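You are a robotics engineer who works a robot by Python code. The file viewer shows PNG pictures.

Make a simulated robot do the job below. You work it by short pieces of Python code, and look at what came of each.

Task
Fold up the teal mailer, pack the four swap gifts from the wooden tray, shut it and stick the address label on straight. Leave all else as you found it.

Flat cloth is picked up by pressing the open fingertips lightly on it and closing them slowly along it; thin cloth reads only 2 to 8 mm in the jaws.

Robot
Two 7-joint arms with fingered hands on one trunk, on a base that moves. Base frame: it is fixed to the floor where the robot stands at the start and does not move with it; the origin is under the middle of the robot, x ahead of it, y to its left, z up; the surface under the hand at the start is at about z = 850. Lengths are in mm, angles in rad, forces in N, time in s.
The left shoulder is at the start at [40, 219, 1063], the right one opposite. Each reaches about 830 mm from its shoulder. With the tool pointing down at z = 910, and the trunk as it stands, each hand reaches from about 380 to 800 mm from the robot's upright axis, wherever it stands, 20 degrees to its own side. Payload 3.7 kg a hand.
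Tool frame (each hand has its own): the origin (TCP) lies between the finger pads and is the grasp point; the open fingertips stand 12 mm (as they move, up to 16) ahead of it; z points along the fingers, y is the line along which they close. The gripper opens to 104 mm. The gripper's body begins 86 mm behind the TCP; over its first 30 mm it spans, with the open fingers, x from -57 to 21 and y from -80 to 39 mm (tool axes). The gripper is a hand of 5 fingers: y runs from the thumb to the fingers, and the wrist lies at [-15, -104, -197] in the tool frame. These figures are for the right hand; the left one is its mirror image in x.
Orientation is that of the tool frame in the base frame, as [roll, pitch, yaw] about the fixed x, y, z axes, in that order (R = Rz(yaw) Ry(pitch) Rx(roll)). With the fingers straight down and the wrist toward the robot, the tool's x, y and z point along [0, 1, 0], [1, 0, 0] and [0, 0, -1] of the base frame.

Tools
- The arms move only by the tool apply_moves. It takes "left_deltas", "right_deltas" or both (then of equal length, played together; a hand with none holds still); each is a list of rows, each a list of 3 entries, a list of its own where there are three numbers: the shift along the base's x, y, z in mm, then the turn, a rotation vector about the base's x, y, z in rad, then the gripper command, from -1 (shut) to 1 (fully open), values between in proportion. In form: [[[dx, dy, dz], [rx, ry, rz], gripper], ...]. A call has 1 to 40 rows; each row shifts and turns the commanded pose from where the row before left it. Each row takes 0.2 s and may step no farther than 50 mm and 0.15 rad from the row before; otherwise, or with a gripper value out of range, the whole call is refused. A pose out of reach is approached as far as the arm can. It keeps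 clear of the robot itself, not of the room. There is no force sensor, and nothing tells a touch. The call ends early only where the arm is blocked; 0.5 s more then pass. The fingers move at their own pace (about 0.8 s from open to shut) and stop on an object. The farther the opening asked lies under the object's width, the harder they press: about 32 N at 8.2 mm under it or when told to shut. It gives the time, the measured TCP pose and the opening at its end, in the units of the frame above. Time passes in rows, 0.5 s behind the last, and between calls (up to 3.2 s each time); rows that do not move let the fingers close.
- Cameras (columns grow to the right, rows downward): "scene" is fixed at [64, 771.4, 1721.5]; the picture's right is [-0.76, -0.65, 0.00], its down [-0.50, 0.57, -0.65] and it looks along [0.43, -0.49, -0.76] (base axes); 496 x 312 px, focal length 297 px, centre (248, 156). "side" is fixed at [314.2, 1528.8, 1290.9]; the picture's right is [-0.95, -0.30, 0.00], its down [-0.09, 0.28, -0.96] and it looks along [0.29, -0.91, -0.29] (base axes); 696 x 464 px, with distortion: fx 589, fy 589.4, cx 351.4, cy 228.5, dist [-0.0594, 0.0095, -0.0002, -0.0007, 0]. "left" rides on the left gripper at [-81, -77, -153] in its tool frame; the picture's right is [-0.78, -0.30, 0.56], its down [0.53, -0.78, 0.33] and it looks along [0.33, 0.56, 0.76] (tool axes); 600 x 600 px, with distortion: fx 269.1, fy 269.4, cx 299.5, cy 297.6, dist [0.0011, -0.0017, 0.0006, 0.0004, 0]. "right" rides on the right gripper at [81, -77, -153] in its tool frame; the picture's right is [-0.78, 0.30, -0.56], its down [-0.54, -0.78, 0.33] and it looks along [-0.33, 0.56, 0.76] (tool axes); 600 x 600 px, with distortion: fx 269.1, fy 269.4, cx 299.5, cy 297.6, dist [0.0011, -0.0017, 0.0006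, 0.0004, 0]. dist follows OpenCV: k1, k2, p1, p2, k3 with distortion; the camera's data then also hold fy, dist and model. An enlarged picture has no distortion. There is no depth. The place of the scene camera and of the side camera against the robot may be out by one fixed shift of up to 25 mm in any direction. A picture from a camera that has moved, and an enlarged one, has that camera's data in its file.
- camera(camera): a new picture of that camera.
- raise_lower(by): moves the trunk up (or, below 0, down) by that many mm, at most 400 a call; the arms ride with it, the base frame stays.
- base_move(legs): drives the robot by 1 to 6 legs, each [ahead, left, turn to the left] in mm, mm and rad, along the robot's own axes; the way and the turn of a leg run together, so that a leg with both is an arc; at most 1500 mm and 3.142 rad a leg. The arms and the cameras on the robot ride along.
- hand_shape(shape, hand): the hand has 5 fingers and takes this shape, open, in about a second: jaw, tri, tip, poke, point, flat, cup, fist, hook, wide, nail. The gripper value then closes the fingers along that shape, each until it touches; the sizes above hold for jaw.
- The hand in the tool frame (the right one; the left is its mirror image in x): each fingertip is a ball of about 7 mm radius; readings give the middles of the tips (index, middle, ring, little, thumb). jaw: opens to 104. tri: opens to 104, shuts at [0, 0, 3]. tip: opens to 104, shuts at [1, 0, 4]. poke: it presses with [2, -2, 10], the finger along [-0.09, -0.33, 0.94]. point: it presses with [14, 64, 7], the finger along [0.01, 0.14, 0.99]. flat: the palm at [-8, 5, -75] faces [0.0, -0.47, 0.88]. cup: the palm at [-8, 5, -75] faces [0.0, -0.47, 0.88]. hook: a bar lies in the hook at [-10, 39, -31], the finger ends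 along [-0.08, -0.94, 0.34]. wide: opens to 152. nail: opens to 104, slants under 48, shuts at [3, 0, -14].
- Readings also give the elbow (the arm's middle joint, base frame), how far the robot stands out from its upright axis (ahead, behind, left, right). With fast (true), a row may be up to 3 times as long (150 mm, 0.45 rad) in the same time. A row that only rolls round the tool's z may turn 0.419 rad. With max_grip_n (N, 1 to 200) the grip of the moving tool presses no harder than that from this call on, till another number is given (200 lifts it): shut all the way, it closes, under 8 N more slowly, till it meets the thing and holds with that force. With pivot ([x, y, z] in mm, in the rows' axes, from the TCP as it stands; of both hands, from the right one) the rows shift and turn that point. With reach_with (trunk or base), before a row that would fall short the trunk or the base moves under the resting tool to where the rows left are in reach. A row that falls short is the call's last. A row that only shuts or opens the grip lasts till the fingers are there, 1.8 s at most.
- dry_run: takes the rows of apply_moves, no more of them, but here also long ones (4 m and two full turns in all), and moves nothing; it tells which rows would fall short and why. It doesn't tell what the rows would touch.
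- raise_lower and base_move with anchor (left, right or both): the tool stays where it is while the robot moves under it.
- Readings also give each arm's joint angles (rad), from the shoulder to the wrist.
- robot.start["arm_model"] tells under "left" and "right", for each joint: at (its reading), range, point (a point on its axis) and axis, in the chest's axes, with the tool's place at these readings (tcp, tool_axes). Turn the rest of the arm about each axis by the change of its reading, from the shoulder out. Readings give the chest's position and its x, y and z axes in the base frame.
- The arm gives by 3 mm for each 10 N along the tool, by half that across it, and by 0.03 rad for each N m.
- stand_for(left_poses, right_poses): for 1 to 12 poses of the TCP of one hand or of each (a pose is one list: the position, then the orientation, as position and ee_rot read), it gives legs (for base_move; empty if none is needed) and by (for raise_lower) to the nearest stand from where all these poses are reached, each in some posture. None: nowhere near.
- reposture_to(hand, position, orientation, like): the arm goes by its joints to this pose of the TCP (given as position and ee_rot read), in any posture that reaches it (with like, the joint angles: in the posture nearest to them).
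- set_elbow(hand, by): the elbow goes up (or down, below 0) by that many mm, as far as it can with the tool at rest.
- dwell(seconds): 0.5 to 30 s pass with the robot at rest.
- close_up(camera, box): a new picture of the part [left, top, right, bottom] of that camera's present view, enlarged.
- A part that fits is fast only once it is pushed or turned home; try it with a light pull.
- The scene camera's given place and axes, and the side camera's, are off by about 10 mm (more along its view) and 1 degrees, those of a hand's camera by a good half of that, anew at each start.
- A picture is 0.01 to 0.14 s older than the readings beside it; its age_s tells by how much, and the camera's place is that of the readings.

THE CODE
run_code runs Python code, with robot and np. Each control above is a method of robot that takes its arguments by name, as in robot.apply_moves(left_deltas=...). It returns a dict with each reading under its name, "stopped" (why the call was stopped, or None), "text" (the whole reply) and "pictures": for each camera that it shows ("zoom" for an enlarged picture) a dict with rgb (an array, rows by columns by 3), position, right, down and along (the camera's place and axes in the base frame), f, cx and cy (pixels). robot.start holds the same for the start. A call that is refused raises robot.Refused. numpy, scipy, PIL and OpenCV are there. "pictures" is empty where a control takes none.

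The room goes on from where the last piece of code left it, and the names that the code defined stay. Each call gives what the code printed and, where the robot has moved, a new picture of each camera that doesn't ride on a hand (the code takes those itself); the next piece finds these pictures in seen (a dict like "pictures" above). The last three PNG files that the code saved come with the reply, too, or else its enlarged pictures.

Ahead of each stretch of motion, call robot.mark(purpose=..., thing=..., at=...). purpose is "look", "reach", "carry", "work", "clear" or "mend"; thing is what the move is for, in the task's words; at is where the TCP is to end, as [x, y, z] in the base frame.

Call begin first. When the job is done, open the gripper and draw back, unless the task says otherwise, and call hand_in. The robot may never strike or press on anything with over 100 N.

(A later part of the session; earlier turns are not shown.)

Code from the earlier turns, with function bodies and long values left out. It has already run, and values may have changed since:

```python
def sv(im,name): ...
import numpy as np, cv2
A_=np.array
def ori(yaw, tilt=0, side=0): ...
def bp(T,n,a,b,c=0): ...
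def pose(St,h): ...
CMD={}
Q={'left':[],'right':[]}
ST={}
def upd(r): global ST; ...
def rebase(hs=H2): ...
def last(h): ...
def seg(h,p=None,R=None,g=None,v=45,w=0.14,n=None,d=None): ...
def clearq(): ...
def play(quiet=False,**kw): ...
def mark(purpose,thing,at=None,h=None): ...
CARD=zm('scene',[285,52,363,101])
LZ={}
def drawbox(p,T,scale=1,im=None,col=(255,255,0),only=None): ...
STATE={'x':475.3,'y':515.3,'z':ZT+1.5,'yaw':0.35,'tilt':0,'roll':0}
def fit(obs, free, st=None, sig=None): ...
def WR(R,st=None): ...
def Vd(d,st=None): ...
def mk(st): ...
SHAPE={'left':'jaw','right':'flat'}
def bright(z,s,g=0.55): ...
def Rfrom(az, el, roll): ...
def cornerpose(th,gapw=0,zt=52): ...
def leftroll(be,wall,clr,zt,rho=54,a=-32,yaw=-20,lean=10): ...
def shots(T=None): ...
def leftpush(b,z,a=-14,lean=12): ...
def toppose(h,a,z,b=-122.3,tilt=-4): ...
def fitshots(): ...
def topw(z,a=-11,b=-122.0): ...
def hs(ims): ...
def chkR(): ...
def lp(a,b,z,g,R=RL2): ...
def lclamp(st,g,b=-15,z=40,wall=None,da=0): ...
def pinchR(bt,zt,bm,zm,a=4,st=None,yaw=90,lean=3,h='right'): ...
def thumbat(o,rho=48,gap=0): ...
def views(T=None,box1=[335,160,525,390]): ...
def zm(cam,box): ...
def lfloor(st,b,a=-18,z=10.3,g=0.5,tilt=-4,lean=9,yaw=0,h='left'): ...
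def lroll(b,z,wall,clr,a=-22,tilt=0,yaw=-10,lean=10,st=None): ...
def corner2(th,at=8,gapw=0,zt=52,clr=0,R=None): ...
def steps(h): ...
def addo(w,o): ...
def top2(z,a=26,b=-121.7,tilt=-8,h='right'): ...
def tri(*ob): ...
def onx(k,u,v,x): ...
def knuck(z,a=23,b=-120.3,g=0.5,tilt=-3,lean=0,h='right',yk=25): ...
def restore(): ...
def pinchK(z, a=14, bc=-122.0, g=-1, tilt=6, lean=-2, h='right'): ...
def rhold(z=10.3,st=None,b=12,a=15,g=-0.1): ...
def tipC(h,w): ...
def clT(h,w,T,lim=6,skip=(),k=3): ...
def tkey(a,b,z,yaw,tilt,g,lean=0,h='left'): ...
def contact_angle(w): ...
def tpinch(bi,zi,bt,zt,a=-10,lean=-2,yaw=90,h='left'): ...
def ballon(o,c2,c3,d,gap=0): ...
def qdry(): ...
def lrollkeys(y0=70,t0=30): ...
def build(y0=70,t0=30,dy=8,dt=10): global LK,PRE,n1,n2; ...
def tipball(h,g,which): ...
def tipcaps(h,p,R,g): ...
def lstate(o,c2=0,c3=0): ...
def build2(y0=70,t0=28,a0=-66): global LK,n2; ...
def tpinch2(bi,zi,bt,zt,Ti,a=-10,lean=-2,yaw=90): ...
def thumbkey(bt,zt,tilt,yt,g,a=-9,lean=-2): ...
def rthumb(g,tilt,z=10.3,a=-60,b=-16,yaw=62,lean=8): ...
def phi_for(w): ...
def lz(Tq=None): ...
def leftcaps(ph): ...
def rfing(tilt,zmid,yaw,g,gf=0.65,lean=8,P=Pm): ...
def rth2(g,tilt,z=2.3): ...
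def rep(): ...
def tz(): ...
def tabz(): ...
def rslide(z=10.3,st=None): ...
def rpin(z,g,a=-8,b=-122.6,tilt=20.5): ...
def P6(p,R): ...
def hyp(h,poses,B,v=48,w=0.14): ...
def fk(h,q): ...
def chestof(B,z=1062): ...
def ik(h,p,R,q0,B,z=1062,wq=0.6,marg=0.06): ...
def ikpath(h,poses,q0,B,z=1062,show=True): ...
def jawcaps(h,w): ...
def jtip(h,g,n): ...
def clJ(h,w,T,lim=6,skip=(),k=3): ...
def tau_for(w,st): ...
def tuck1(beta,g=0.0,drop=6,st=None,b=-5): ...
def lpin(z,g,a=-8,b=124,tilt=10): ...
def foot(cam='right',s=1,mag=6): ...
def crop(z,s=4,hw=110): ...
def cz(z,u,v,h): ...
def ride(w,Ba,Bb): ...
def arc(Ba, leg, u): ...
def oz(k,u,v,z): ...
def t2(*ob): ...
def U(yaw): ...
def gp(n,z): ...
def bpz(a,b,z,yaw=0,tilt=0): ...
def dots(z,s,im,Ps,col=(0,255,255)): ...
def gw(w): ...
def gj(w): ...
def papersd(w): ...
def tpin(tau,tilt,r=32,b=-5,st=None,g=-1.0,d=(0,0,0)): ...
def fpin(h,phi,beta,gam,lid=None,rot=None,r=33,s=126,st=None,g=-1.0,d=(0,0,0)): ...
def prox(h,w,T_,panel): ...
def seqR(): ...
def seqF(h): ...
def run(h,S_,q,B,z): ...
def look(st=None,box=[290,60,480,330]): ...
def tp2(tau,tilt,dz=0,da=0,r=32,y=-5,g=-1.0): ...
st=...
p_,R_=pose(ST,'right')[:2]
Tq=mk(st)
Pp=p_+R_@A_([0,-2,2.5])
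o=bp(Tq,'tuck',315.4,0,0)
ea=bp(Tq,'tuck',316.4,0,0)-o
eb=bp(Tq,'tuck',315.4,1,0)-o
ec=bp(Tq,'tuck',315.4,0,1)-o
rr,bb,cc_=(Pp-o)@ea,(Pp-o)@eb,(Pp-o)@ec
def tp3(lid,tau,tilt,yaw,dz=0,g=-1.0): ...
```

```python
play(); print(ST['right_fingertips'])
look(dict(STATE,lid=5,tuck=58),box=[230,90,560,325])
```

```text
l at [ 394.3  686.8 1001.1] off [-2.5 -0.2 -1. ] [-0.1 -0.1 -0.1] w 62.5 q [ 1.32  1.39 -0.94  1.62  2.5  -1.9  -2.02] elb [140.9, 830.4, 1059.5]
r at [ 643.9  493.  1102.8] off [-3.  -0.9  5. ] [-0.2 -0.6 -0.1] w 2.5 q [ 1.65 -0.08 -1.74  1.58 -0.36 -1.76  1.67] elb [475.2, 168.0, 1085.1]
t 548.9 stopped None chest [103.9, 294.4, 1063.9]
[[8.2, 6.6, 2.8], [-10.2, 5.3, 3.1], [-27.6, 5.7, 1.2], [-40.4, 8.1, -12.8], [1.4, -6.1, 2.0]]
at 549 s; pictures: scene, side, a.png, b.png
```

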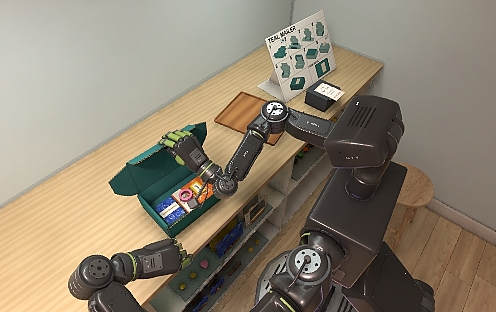

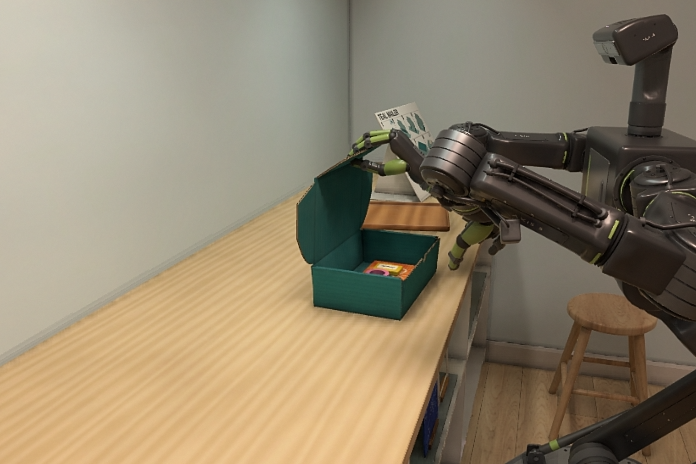

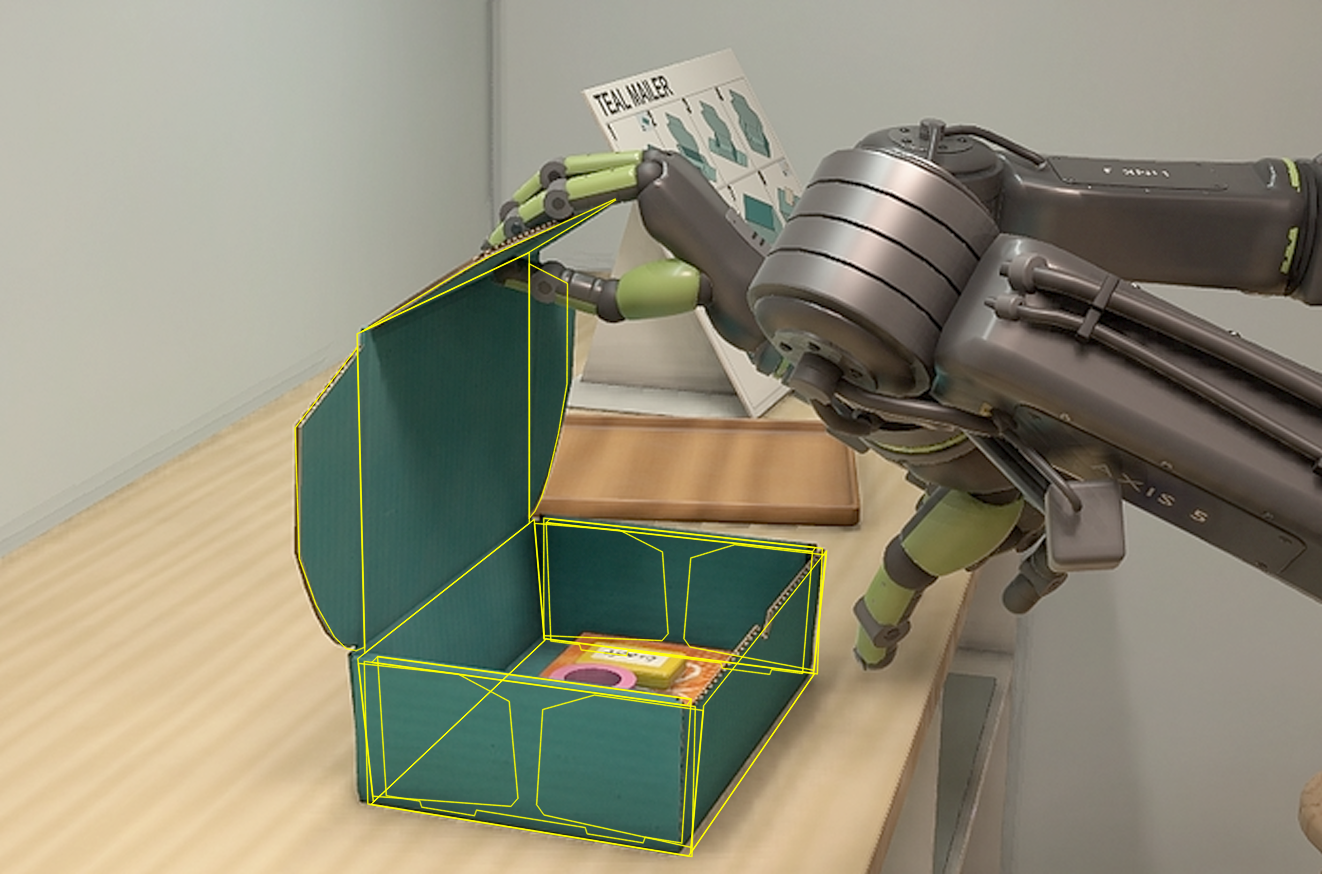

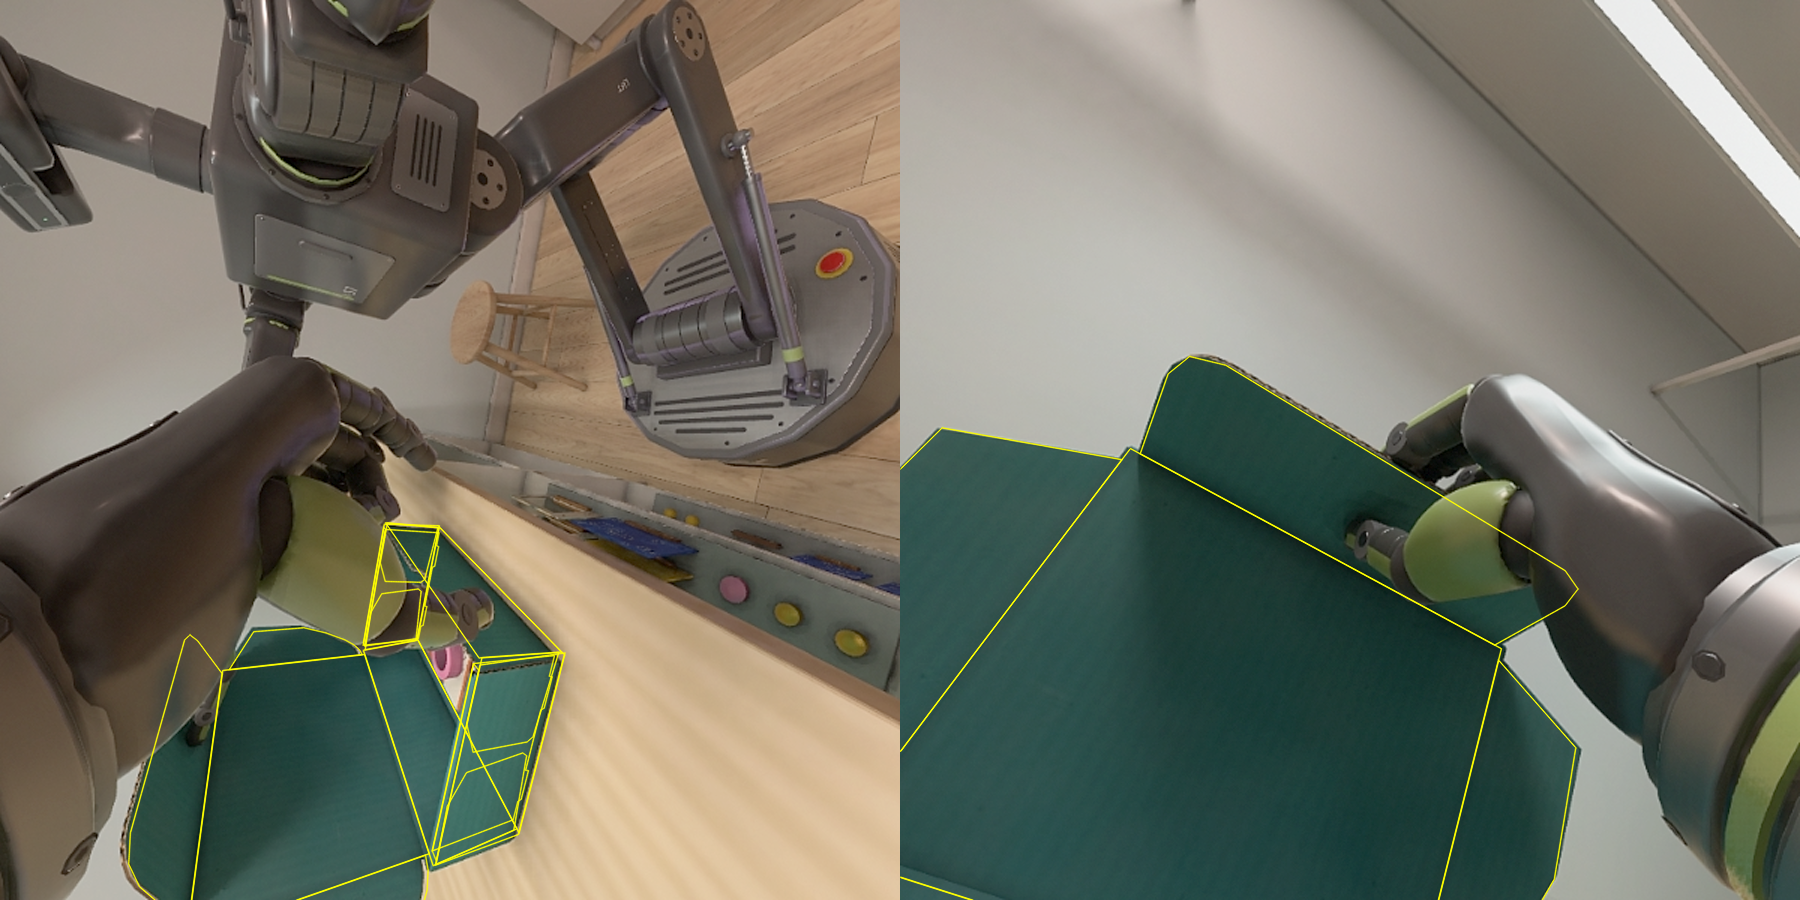

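```python
STATE['x']+=2; STATE['yaw']=-4.3
clearq()
for lid,tau,tl,yw,dz in ((5,69,81,4.5,-4),(4.5,77,82.5,3.5,-5),(4,85,84,2.5,-6),(4,93,85,2,-7)): Q['right'].append(tp3(lid,tau,tl,yw,dz)); print(Q['right'][-1][0].round(1))
print(steps('right'),qdry()); play(); print(ST['right_fingertips'])
look(dict(STATE,lid=4,tuck=92),box=[230,90,560,325])
```

```text
[ 647.   493.4 1093.6]
[ 647.2  493.4 1088.8]
[ 647.9  493.4 1084. ]
[ 647.7  493.4 1078.9]
(np.float64(5.131595536166957), np.float64(0.03902635221946262)) every row is in reach
l at [ 393.9  687.  1000.5] off [-2.9  0.  -1.6] [-0.1 -0.1 -0.1] w 62.5 q [ 1.32  1.39 -0.94  1.62  2.5  -1.9  -2.02] elb [140.7, 830.5, 1059.5]
r at [ 644.3  494.7 1085. ] off [-3.4  1.3  6.1] [ 0.1 -1.   0.3] w 3.3 q [ 1.51 -0.12 -1.74  1.48 -0.6  -1.77  1.64] elb [472.5, 178.7, 1044.9]
t 550.2 stopped None chest [102.5, 294.9, 1064.6]
[[6.9, 6.7, 1.7], [-10.2, 6.0, 3.3], [-27.1, 5.5, 0.5], [-42.0, 7.4, -13.0], [0.4, -7.1, 2.3]]
at 550 s; pictures: scene, side, a.png, b.png
```

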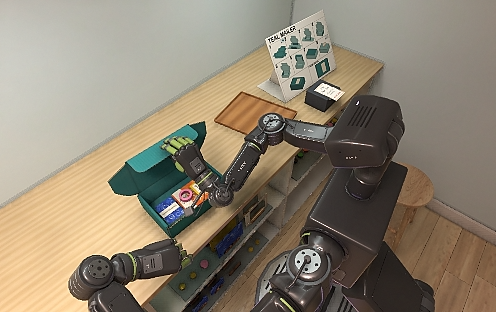

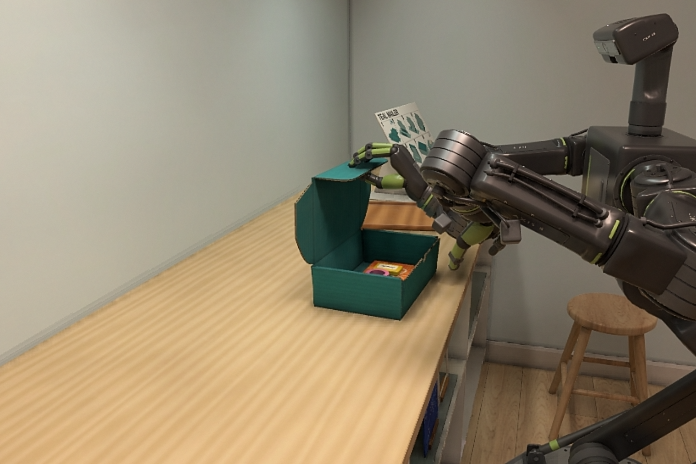

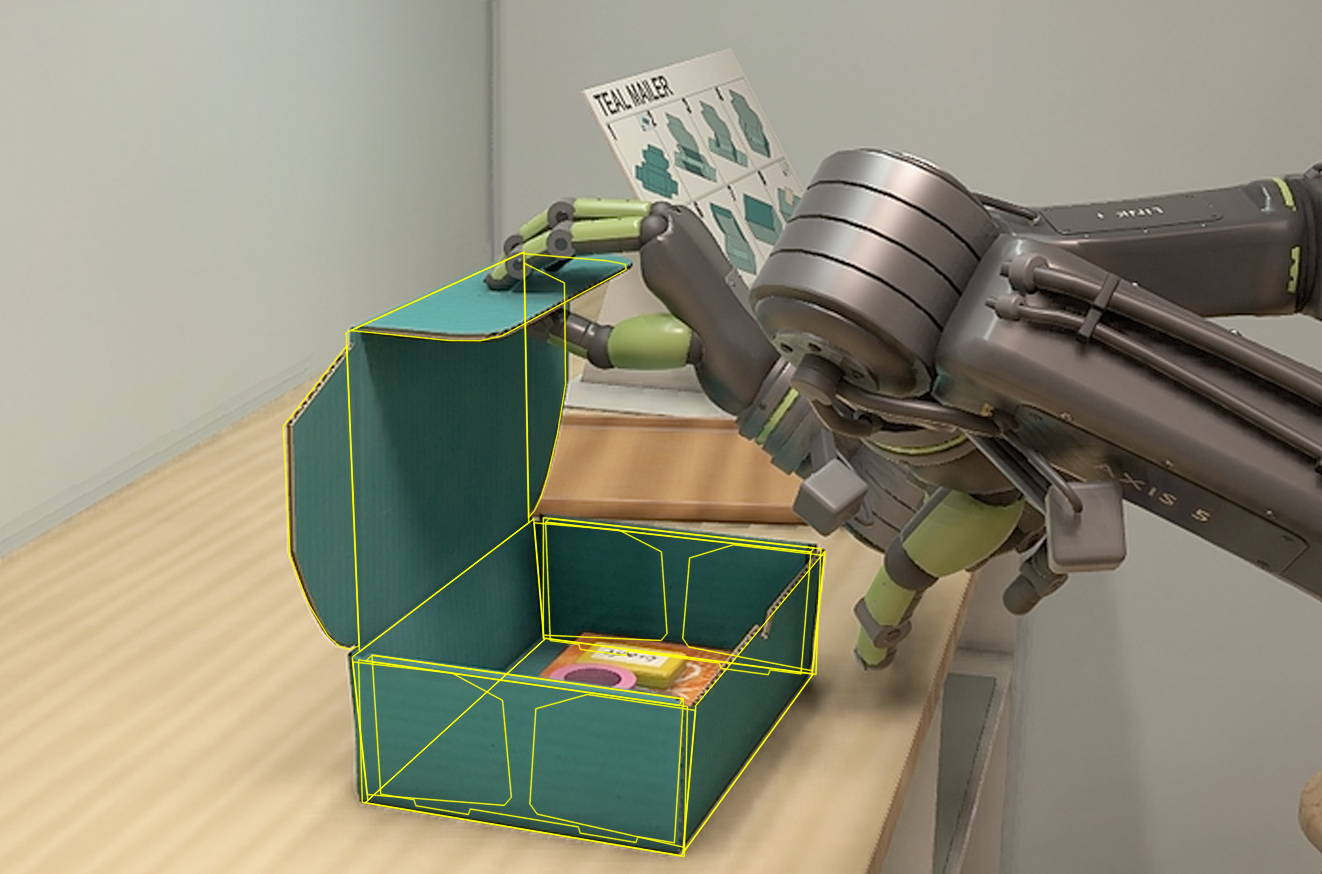

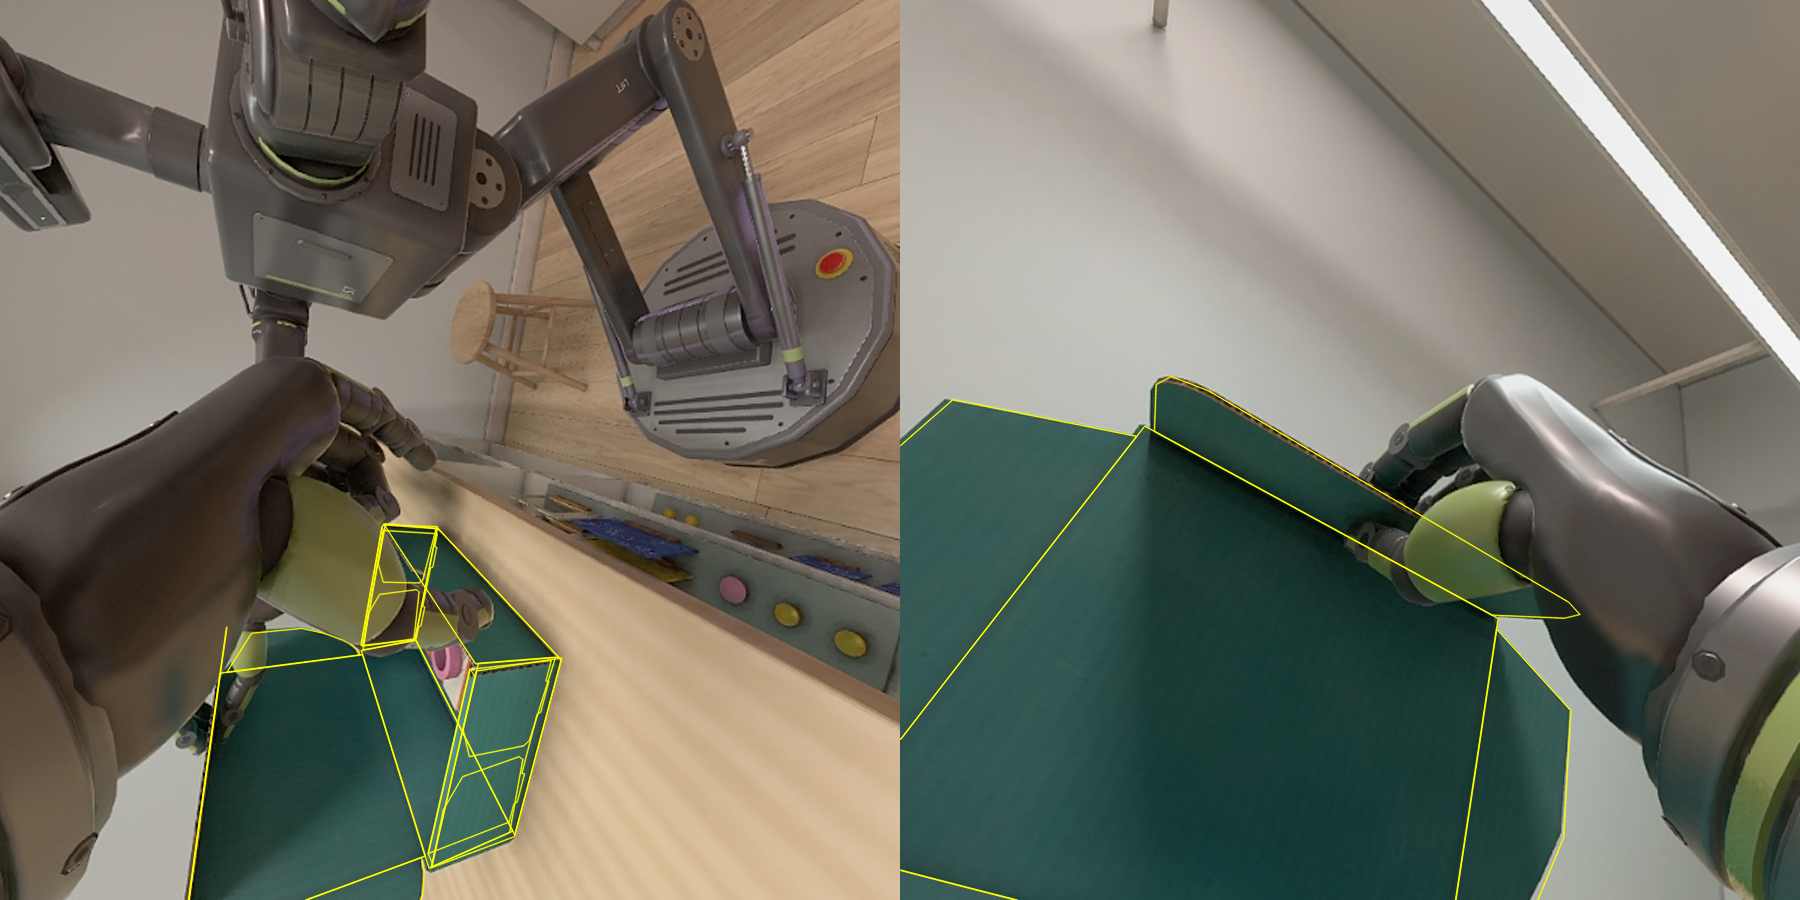

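```python
clearq()
for lid,tau,tl,yw,dz in ((4,82,80,2,-4),(4,70,72,1,-2),(3.5,58,64,0,-0.5),(3,49,56,-1,0)): Q['right'].append(tp3(lid,tau,tl,yw,dz))
seg('right',g=gw(38),n=1)
p_,R_,g_=last('right'); dv=Vd([-np.sin(np.radians(48)),0,np.cos(np.radians(48))])
seg('right',p_+dv*28,n=1); seg('right',p_+dv*62+Vd([-4,-3,0]),n=1); seg('right',p_+dv*75+Vd([-35,-25,-8]),n=1)
print(steps('right'),qdry()); mark('clear','front flap of the mailer lid',h='right'); play(); print(ST['right_fingertips'])
look(dict(STATE,lid=3,tuck=49),box=[230,90,560,325])
```

```text
(np.float64(46.23630135739809), np.float64(0.14071118375344624)) every row is in reach
l at [ 395.7  687.8 1001. ] off [-1.1  0.8 -1.1] [-0.2  0.  -0.1] w 62.5 q [ 1.33  1.39 -0.93  1.61  2.5  -1.91 -2.01] elb [141.2, 828.6, 1055.7]
r at [ 568.5  473.6 1149.3] off [ 1.2 -1.  -0.5] [-0.1 -0.   0.2] w 39.3 q [ 1.97 -0.14 -1.52  1.71  0.36 -2.01  1.61] elb [446.1, 183.6, 1179.0]
t 553.2 stopped None chest [103.9, 295.0, 1061.9]
[[6.1, 26.7, 4.3], [-10.4, 25.5, 3.9], [-27.8, 27.1, 0.2], [-42.4, 28.5, -12.2], [1.5, -27.2, 1.8]]
at 553 s; pictures: scene, side, a.png, b.png
```

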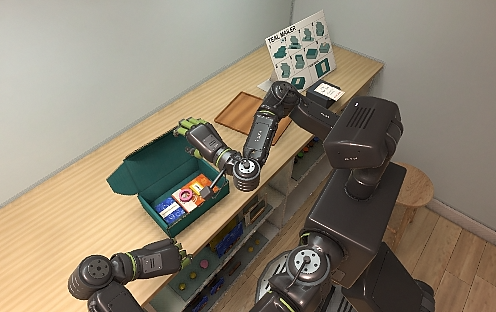

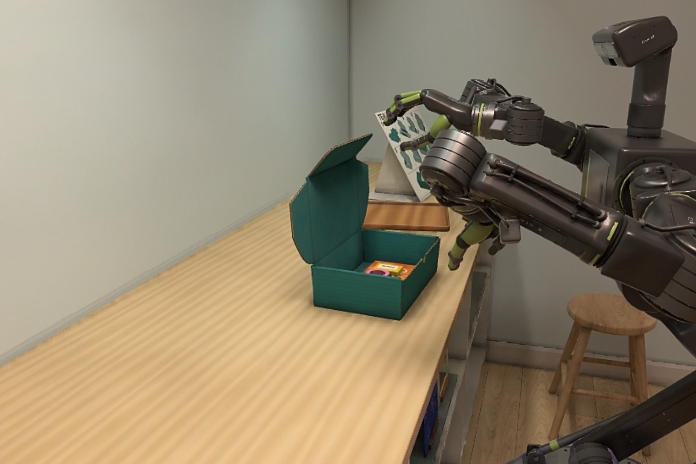

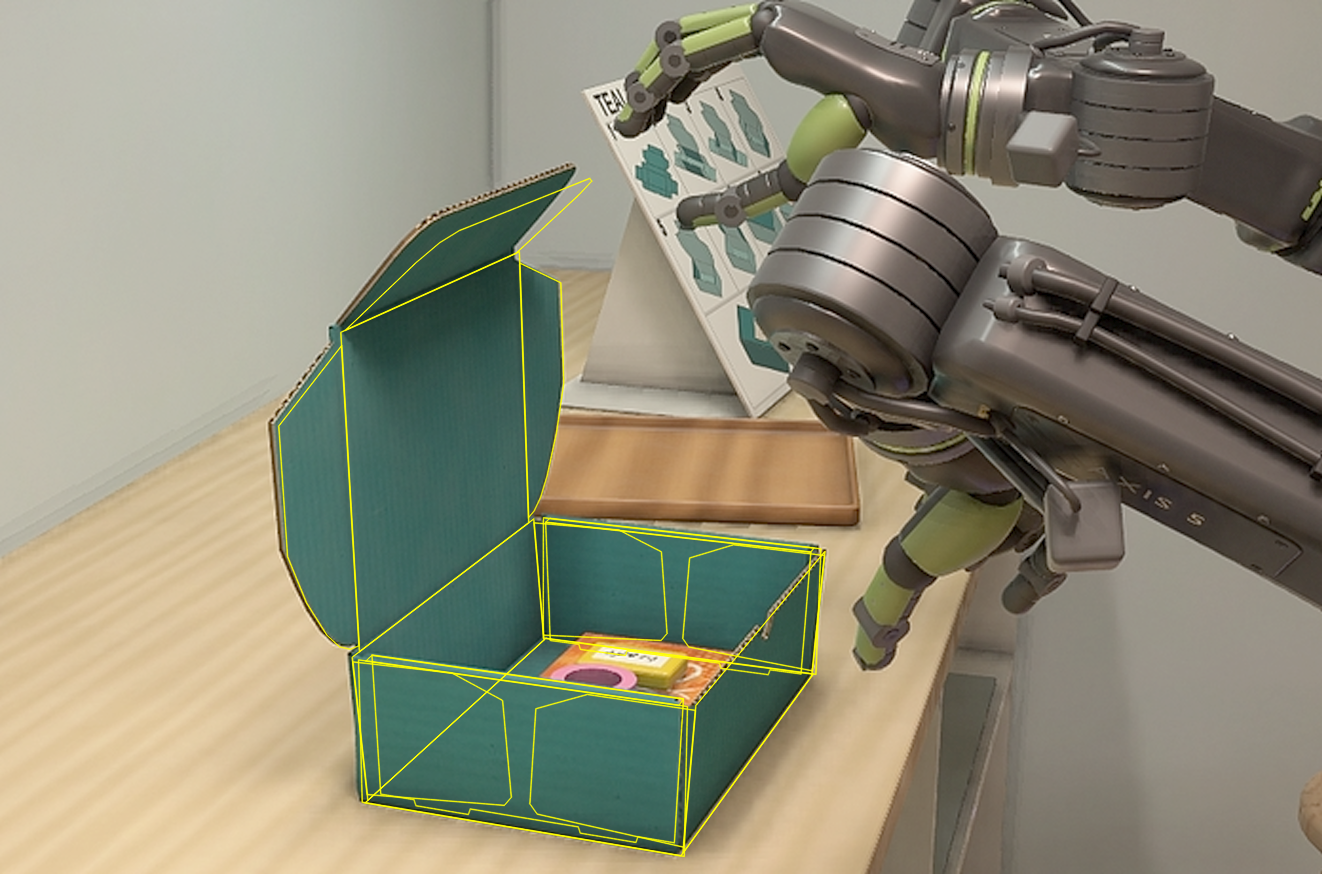

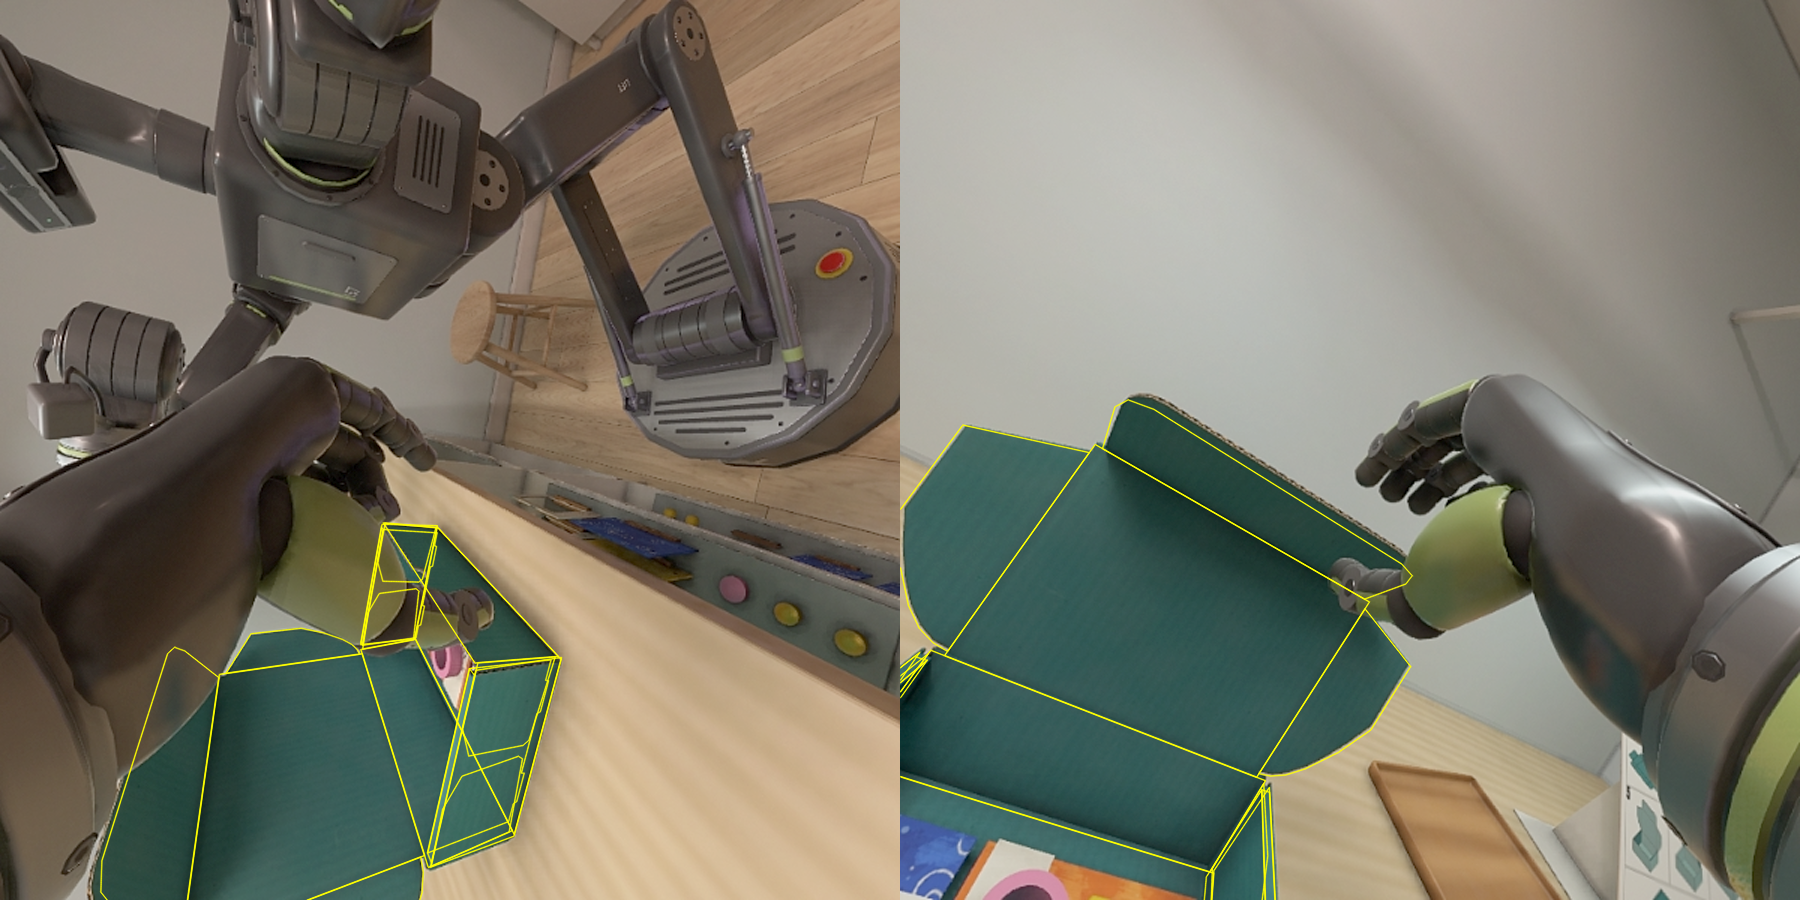

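```python
STATE=fit([('z1',359,803,'outL',83,125.7,-1.5),('z1',682,855,'outL',-83,125.7,-1.5),('z1',351,655,'outL',83,200.8,-1.5),('z1',334,328,'lid',315.4,114.5,0),('z1',272,421,'flL',286,180,0),('z1',825,549,'front',-156.4,-122.6,0),('z1',561,282,'flR',286,-180,0),('z1',573,164,'tuck',384.3,-90,0),('z1',430,217,'tuck',384.3,90,0),
 ('r',511,665,'flR',286,-180),('r',63,425,'flL',286,180),('r',197,443,'lid',315.4,114.5),('r',470,600,'lid',315.4,-114.5),('r',232,395,'tuck',384.3,90)],['x','y','yaw','back','lid','tuck','front'],dict(STATE,lid=2,tuck=40))
qr=A_(ST['right_joint angles']); ql=A_(ST['left_joint angles'])
for B,z in (((15,545,-0.08),1062),((15,500,-0.03),1062),((0,470,0.0),1062),((30,450,0.0),1062),((-10,520,-0.08),1062)):
    oR=run('right',seqF('right'),qr,B,z); oL=run('left',seqF('left'),A_([1.4,1.2,-1.2,1.5,1.5,-0.8,0]),B,z)
    print(B,z,'R',[round(e) for q,e in oR],[round(float(q[3]),2) for q,e in oR],'L',[round(e) for q,e in oL],[round(float(q[3]),2) for q,e in oL])
# the label, from the start pictures and now
zs=zm('scene',[290,68,360,118]); LZ['s']=(zs,2.6); sv(bright(zs,2.6,0.85),'a.png')
print(type(CARD),CARD.keys() if isinstance(CARD,dict) else None)
sv(bright(CARD,2.5,0.9),'b.png')
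```

```text
{'x': 589.6, 'y': 498.9, 'yaw': -4.6, 'back': 87.7, 'lid': -1.9, 'tuck': 43.6, 'front': 86.3} res [ 0.5  1.6  2.9  1.6  1.8  1.3  1.3  0.8  3.8  1.2  0.7  0.6  1.2 15.5]
(15, 545, -0.08) 1062 R [0, 0, 0, 0, 0, 0, 0] [1.37, 1.39, 1.75, 1.78, 1.78, 2.07, 2.17] L [0, 0, 0, 0, 0, 0, 0] [1.37, 1.38, 1.74, 1.78, 1.78, 2.07, 2.17]
(15, 500, -0.03) 1062 R [0, 0, 0, 0, 0, 0, 0] [1.5, 1.49, 1.8, 1.79, 1.77, 2.05, 2.14] L [0, 0, 0, 0, 0, 0, 0] [1.24, 1.29, 1.7, 1.79, 1.8, 2.1, 2.21]
(0, 470, 0.0) 1062 R [0, 0, 0, 0, 0, 0, 0] [1.5, 1.47, 1.75, 1.71, 1.68, 1.96, 2.05] L [0, 0, 0, 0, 0, 0, 0] [1.05, 1.12, 1.6, 1.72, 1.74, 2.06, 2.16]
(30, 450, 0.0) 1062 R [0, 0, 0, 0, 0, 0, 0] [1.66, 1.63, 1.87, 1.8, 1.76, 2.02, 2.1] L [0, 0, 0, 0, 0, 0, 0] [1.19, 1.28, 1.73, 1.86, 1.89, 2.19, 2.29]
(-10, 520, -0.08) 1062 R [0, 0, 0, 0, 0, 0, 0] [1.28, 1.28, 1.63, 1.65, 1.64, 1.94, 2.05] L [0, 0, 0, 0, 0, 0, 0] [1.19, 1.22, 1.64, 1.71, 1.72, 2.03, 2.13]
<class 'dict'> dict_keys(['position', 'right', 'down', 'along', 'f', 'cx', 'cy', 'age_s', 'rgb', 'raw', 'cam', 'St'])
at 553 s; pictures: a.png, b.png
```

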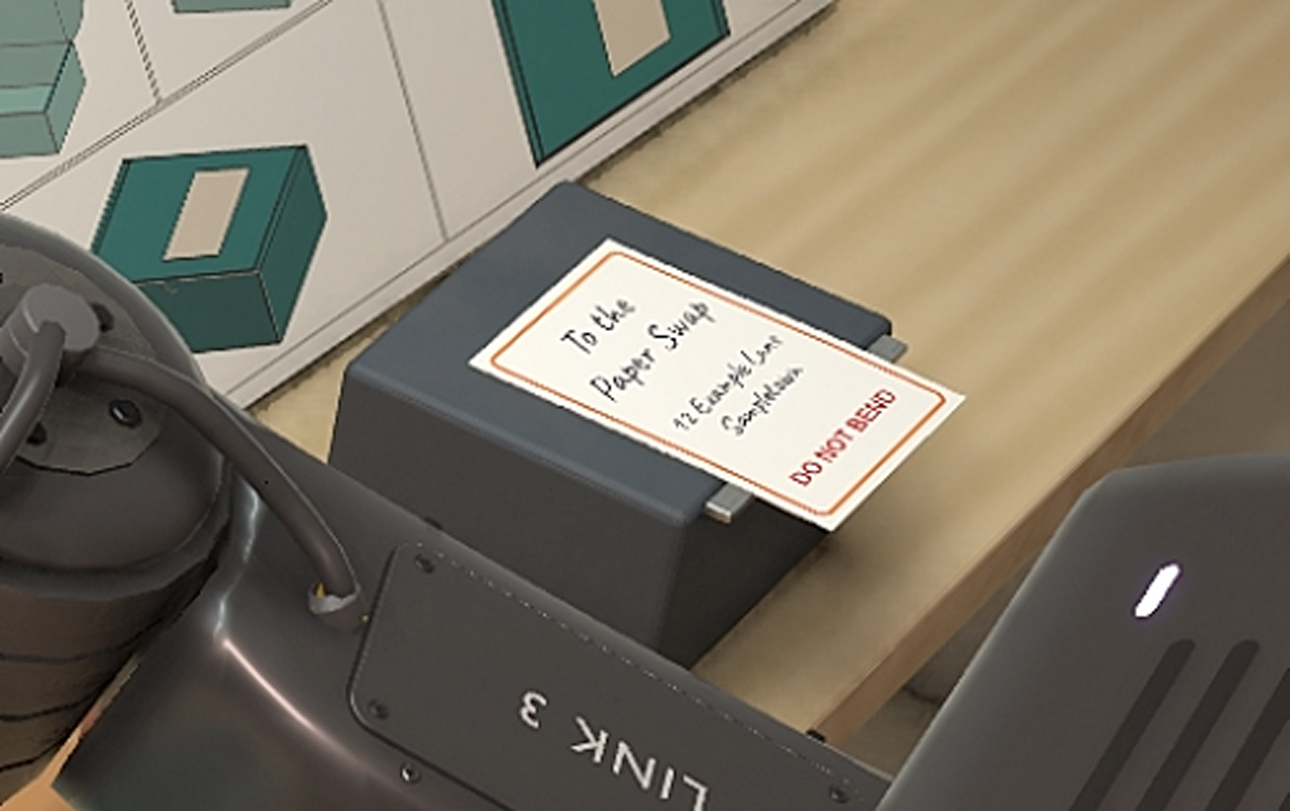

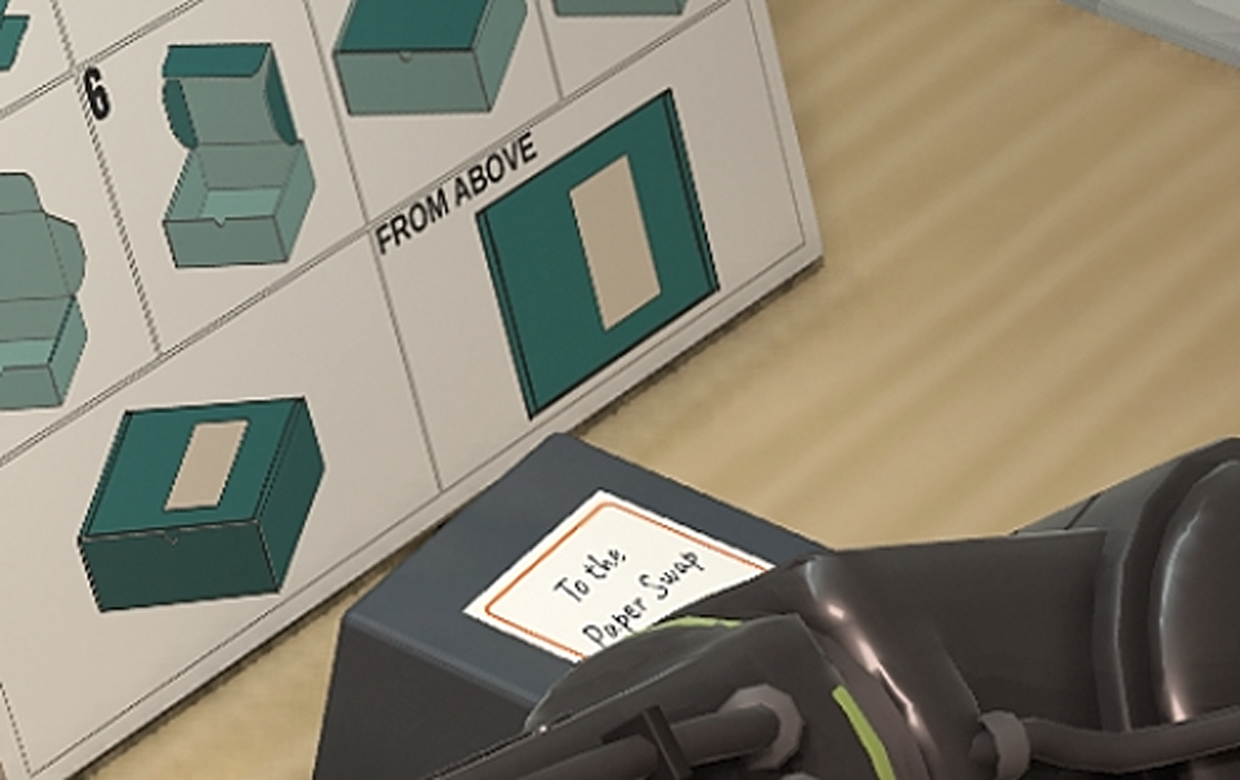

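```python
ZLAB=zs
robot.mark(purpose='reach',thing='side flaps of the mailer lid',at=fpin('right',0,76,28)[0].tolist())
r=robot.base_move(legs=[[-84,206,-0.154]]); upd(r); rebase(); print(r['stopped'],r['robot x, y, heading'],r['right_position'],r['left_position'],r['chest position'])
r=robot.hand_shape(shape='jaw',hand='left'); upd(r); SHAPE['left']='jaw'; CMD['left']=(CMD['left'][0],CMD['left'][1],1.0)
print(CMD['right'][2],ST['right_joint angles'],ST['left_joint angles'])
look(box=[230,90,560,325]); zs=zm('scene',[95,115,245,250]); LZ['s']=(zs,2.6); sv(drawbox(zs,mk(STATE),2.6,bright(zs,2.6,0.8)),'c.png')
```

```text
None [8.3, 490.6, -0.021] [496.3, 599.2, 1149.6] [361.7, 837.6, 1000.6] [9.3, 496.0, 1061.3]
-0.5 [1.972, -0.145, -1.517, 1.705, 0.36, -2.009, 1.611] [1.326, 1.389, -0.932, 1.614, 2.503, -1.909, -2.012]
at 559 s; pictures: scene, side, a.png, b.png, c.png
```

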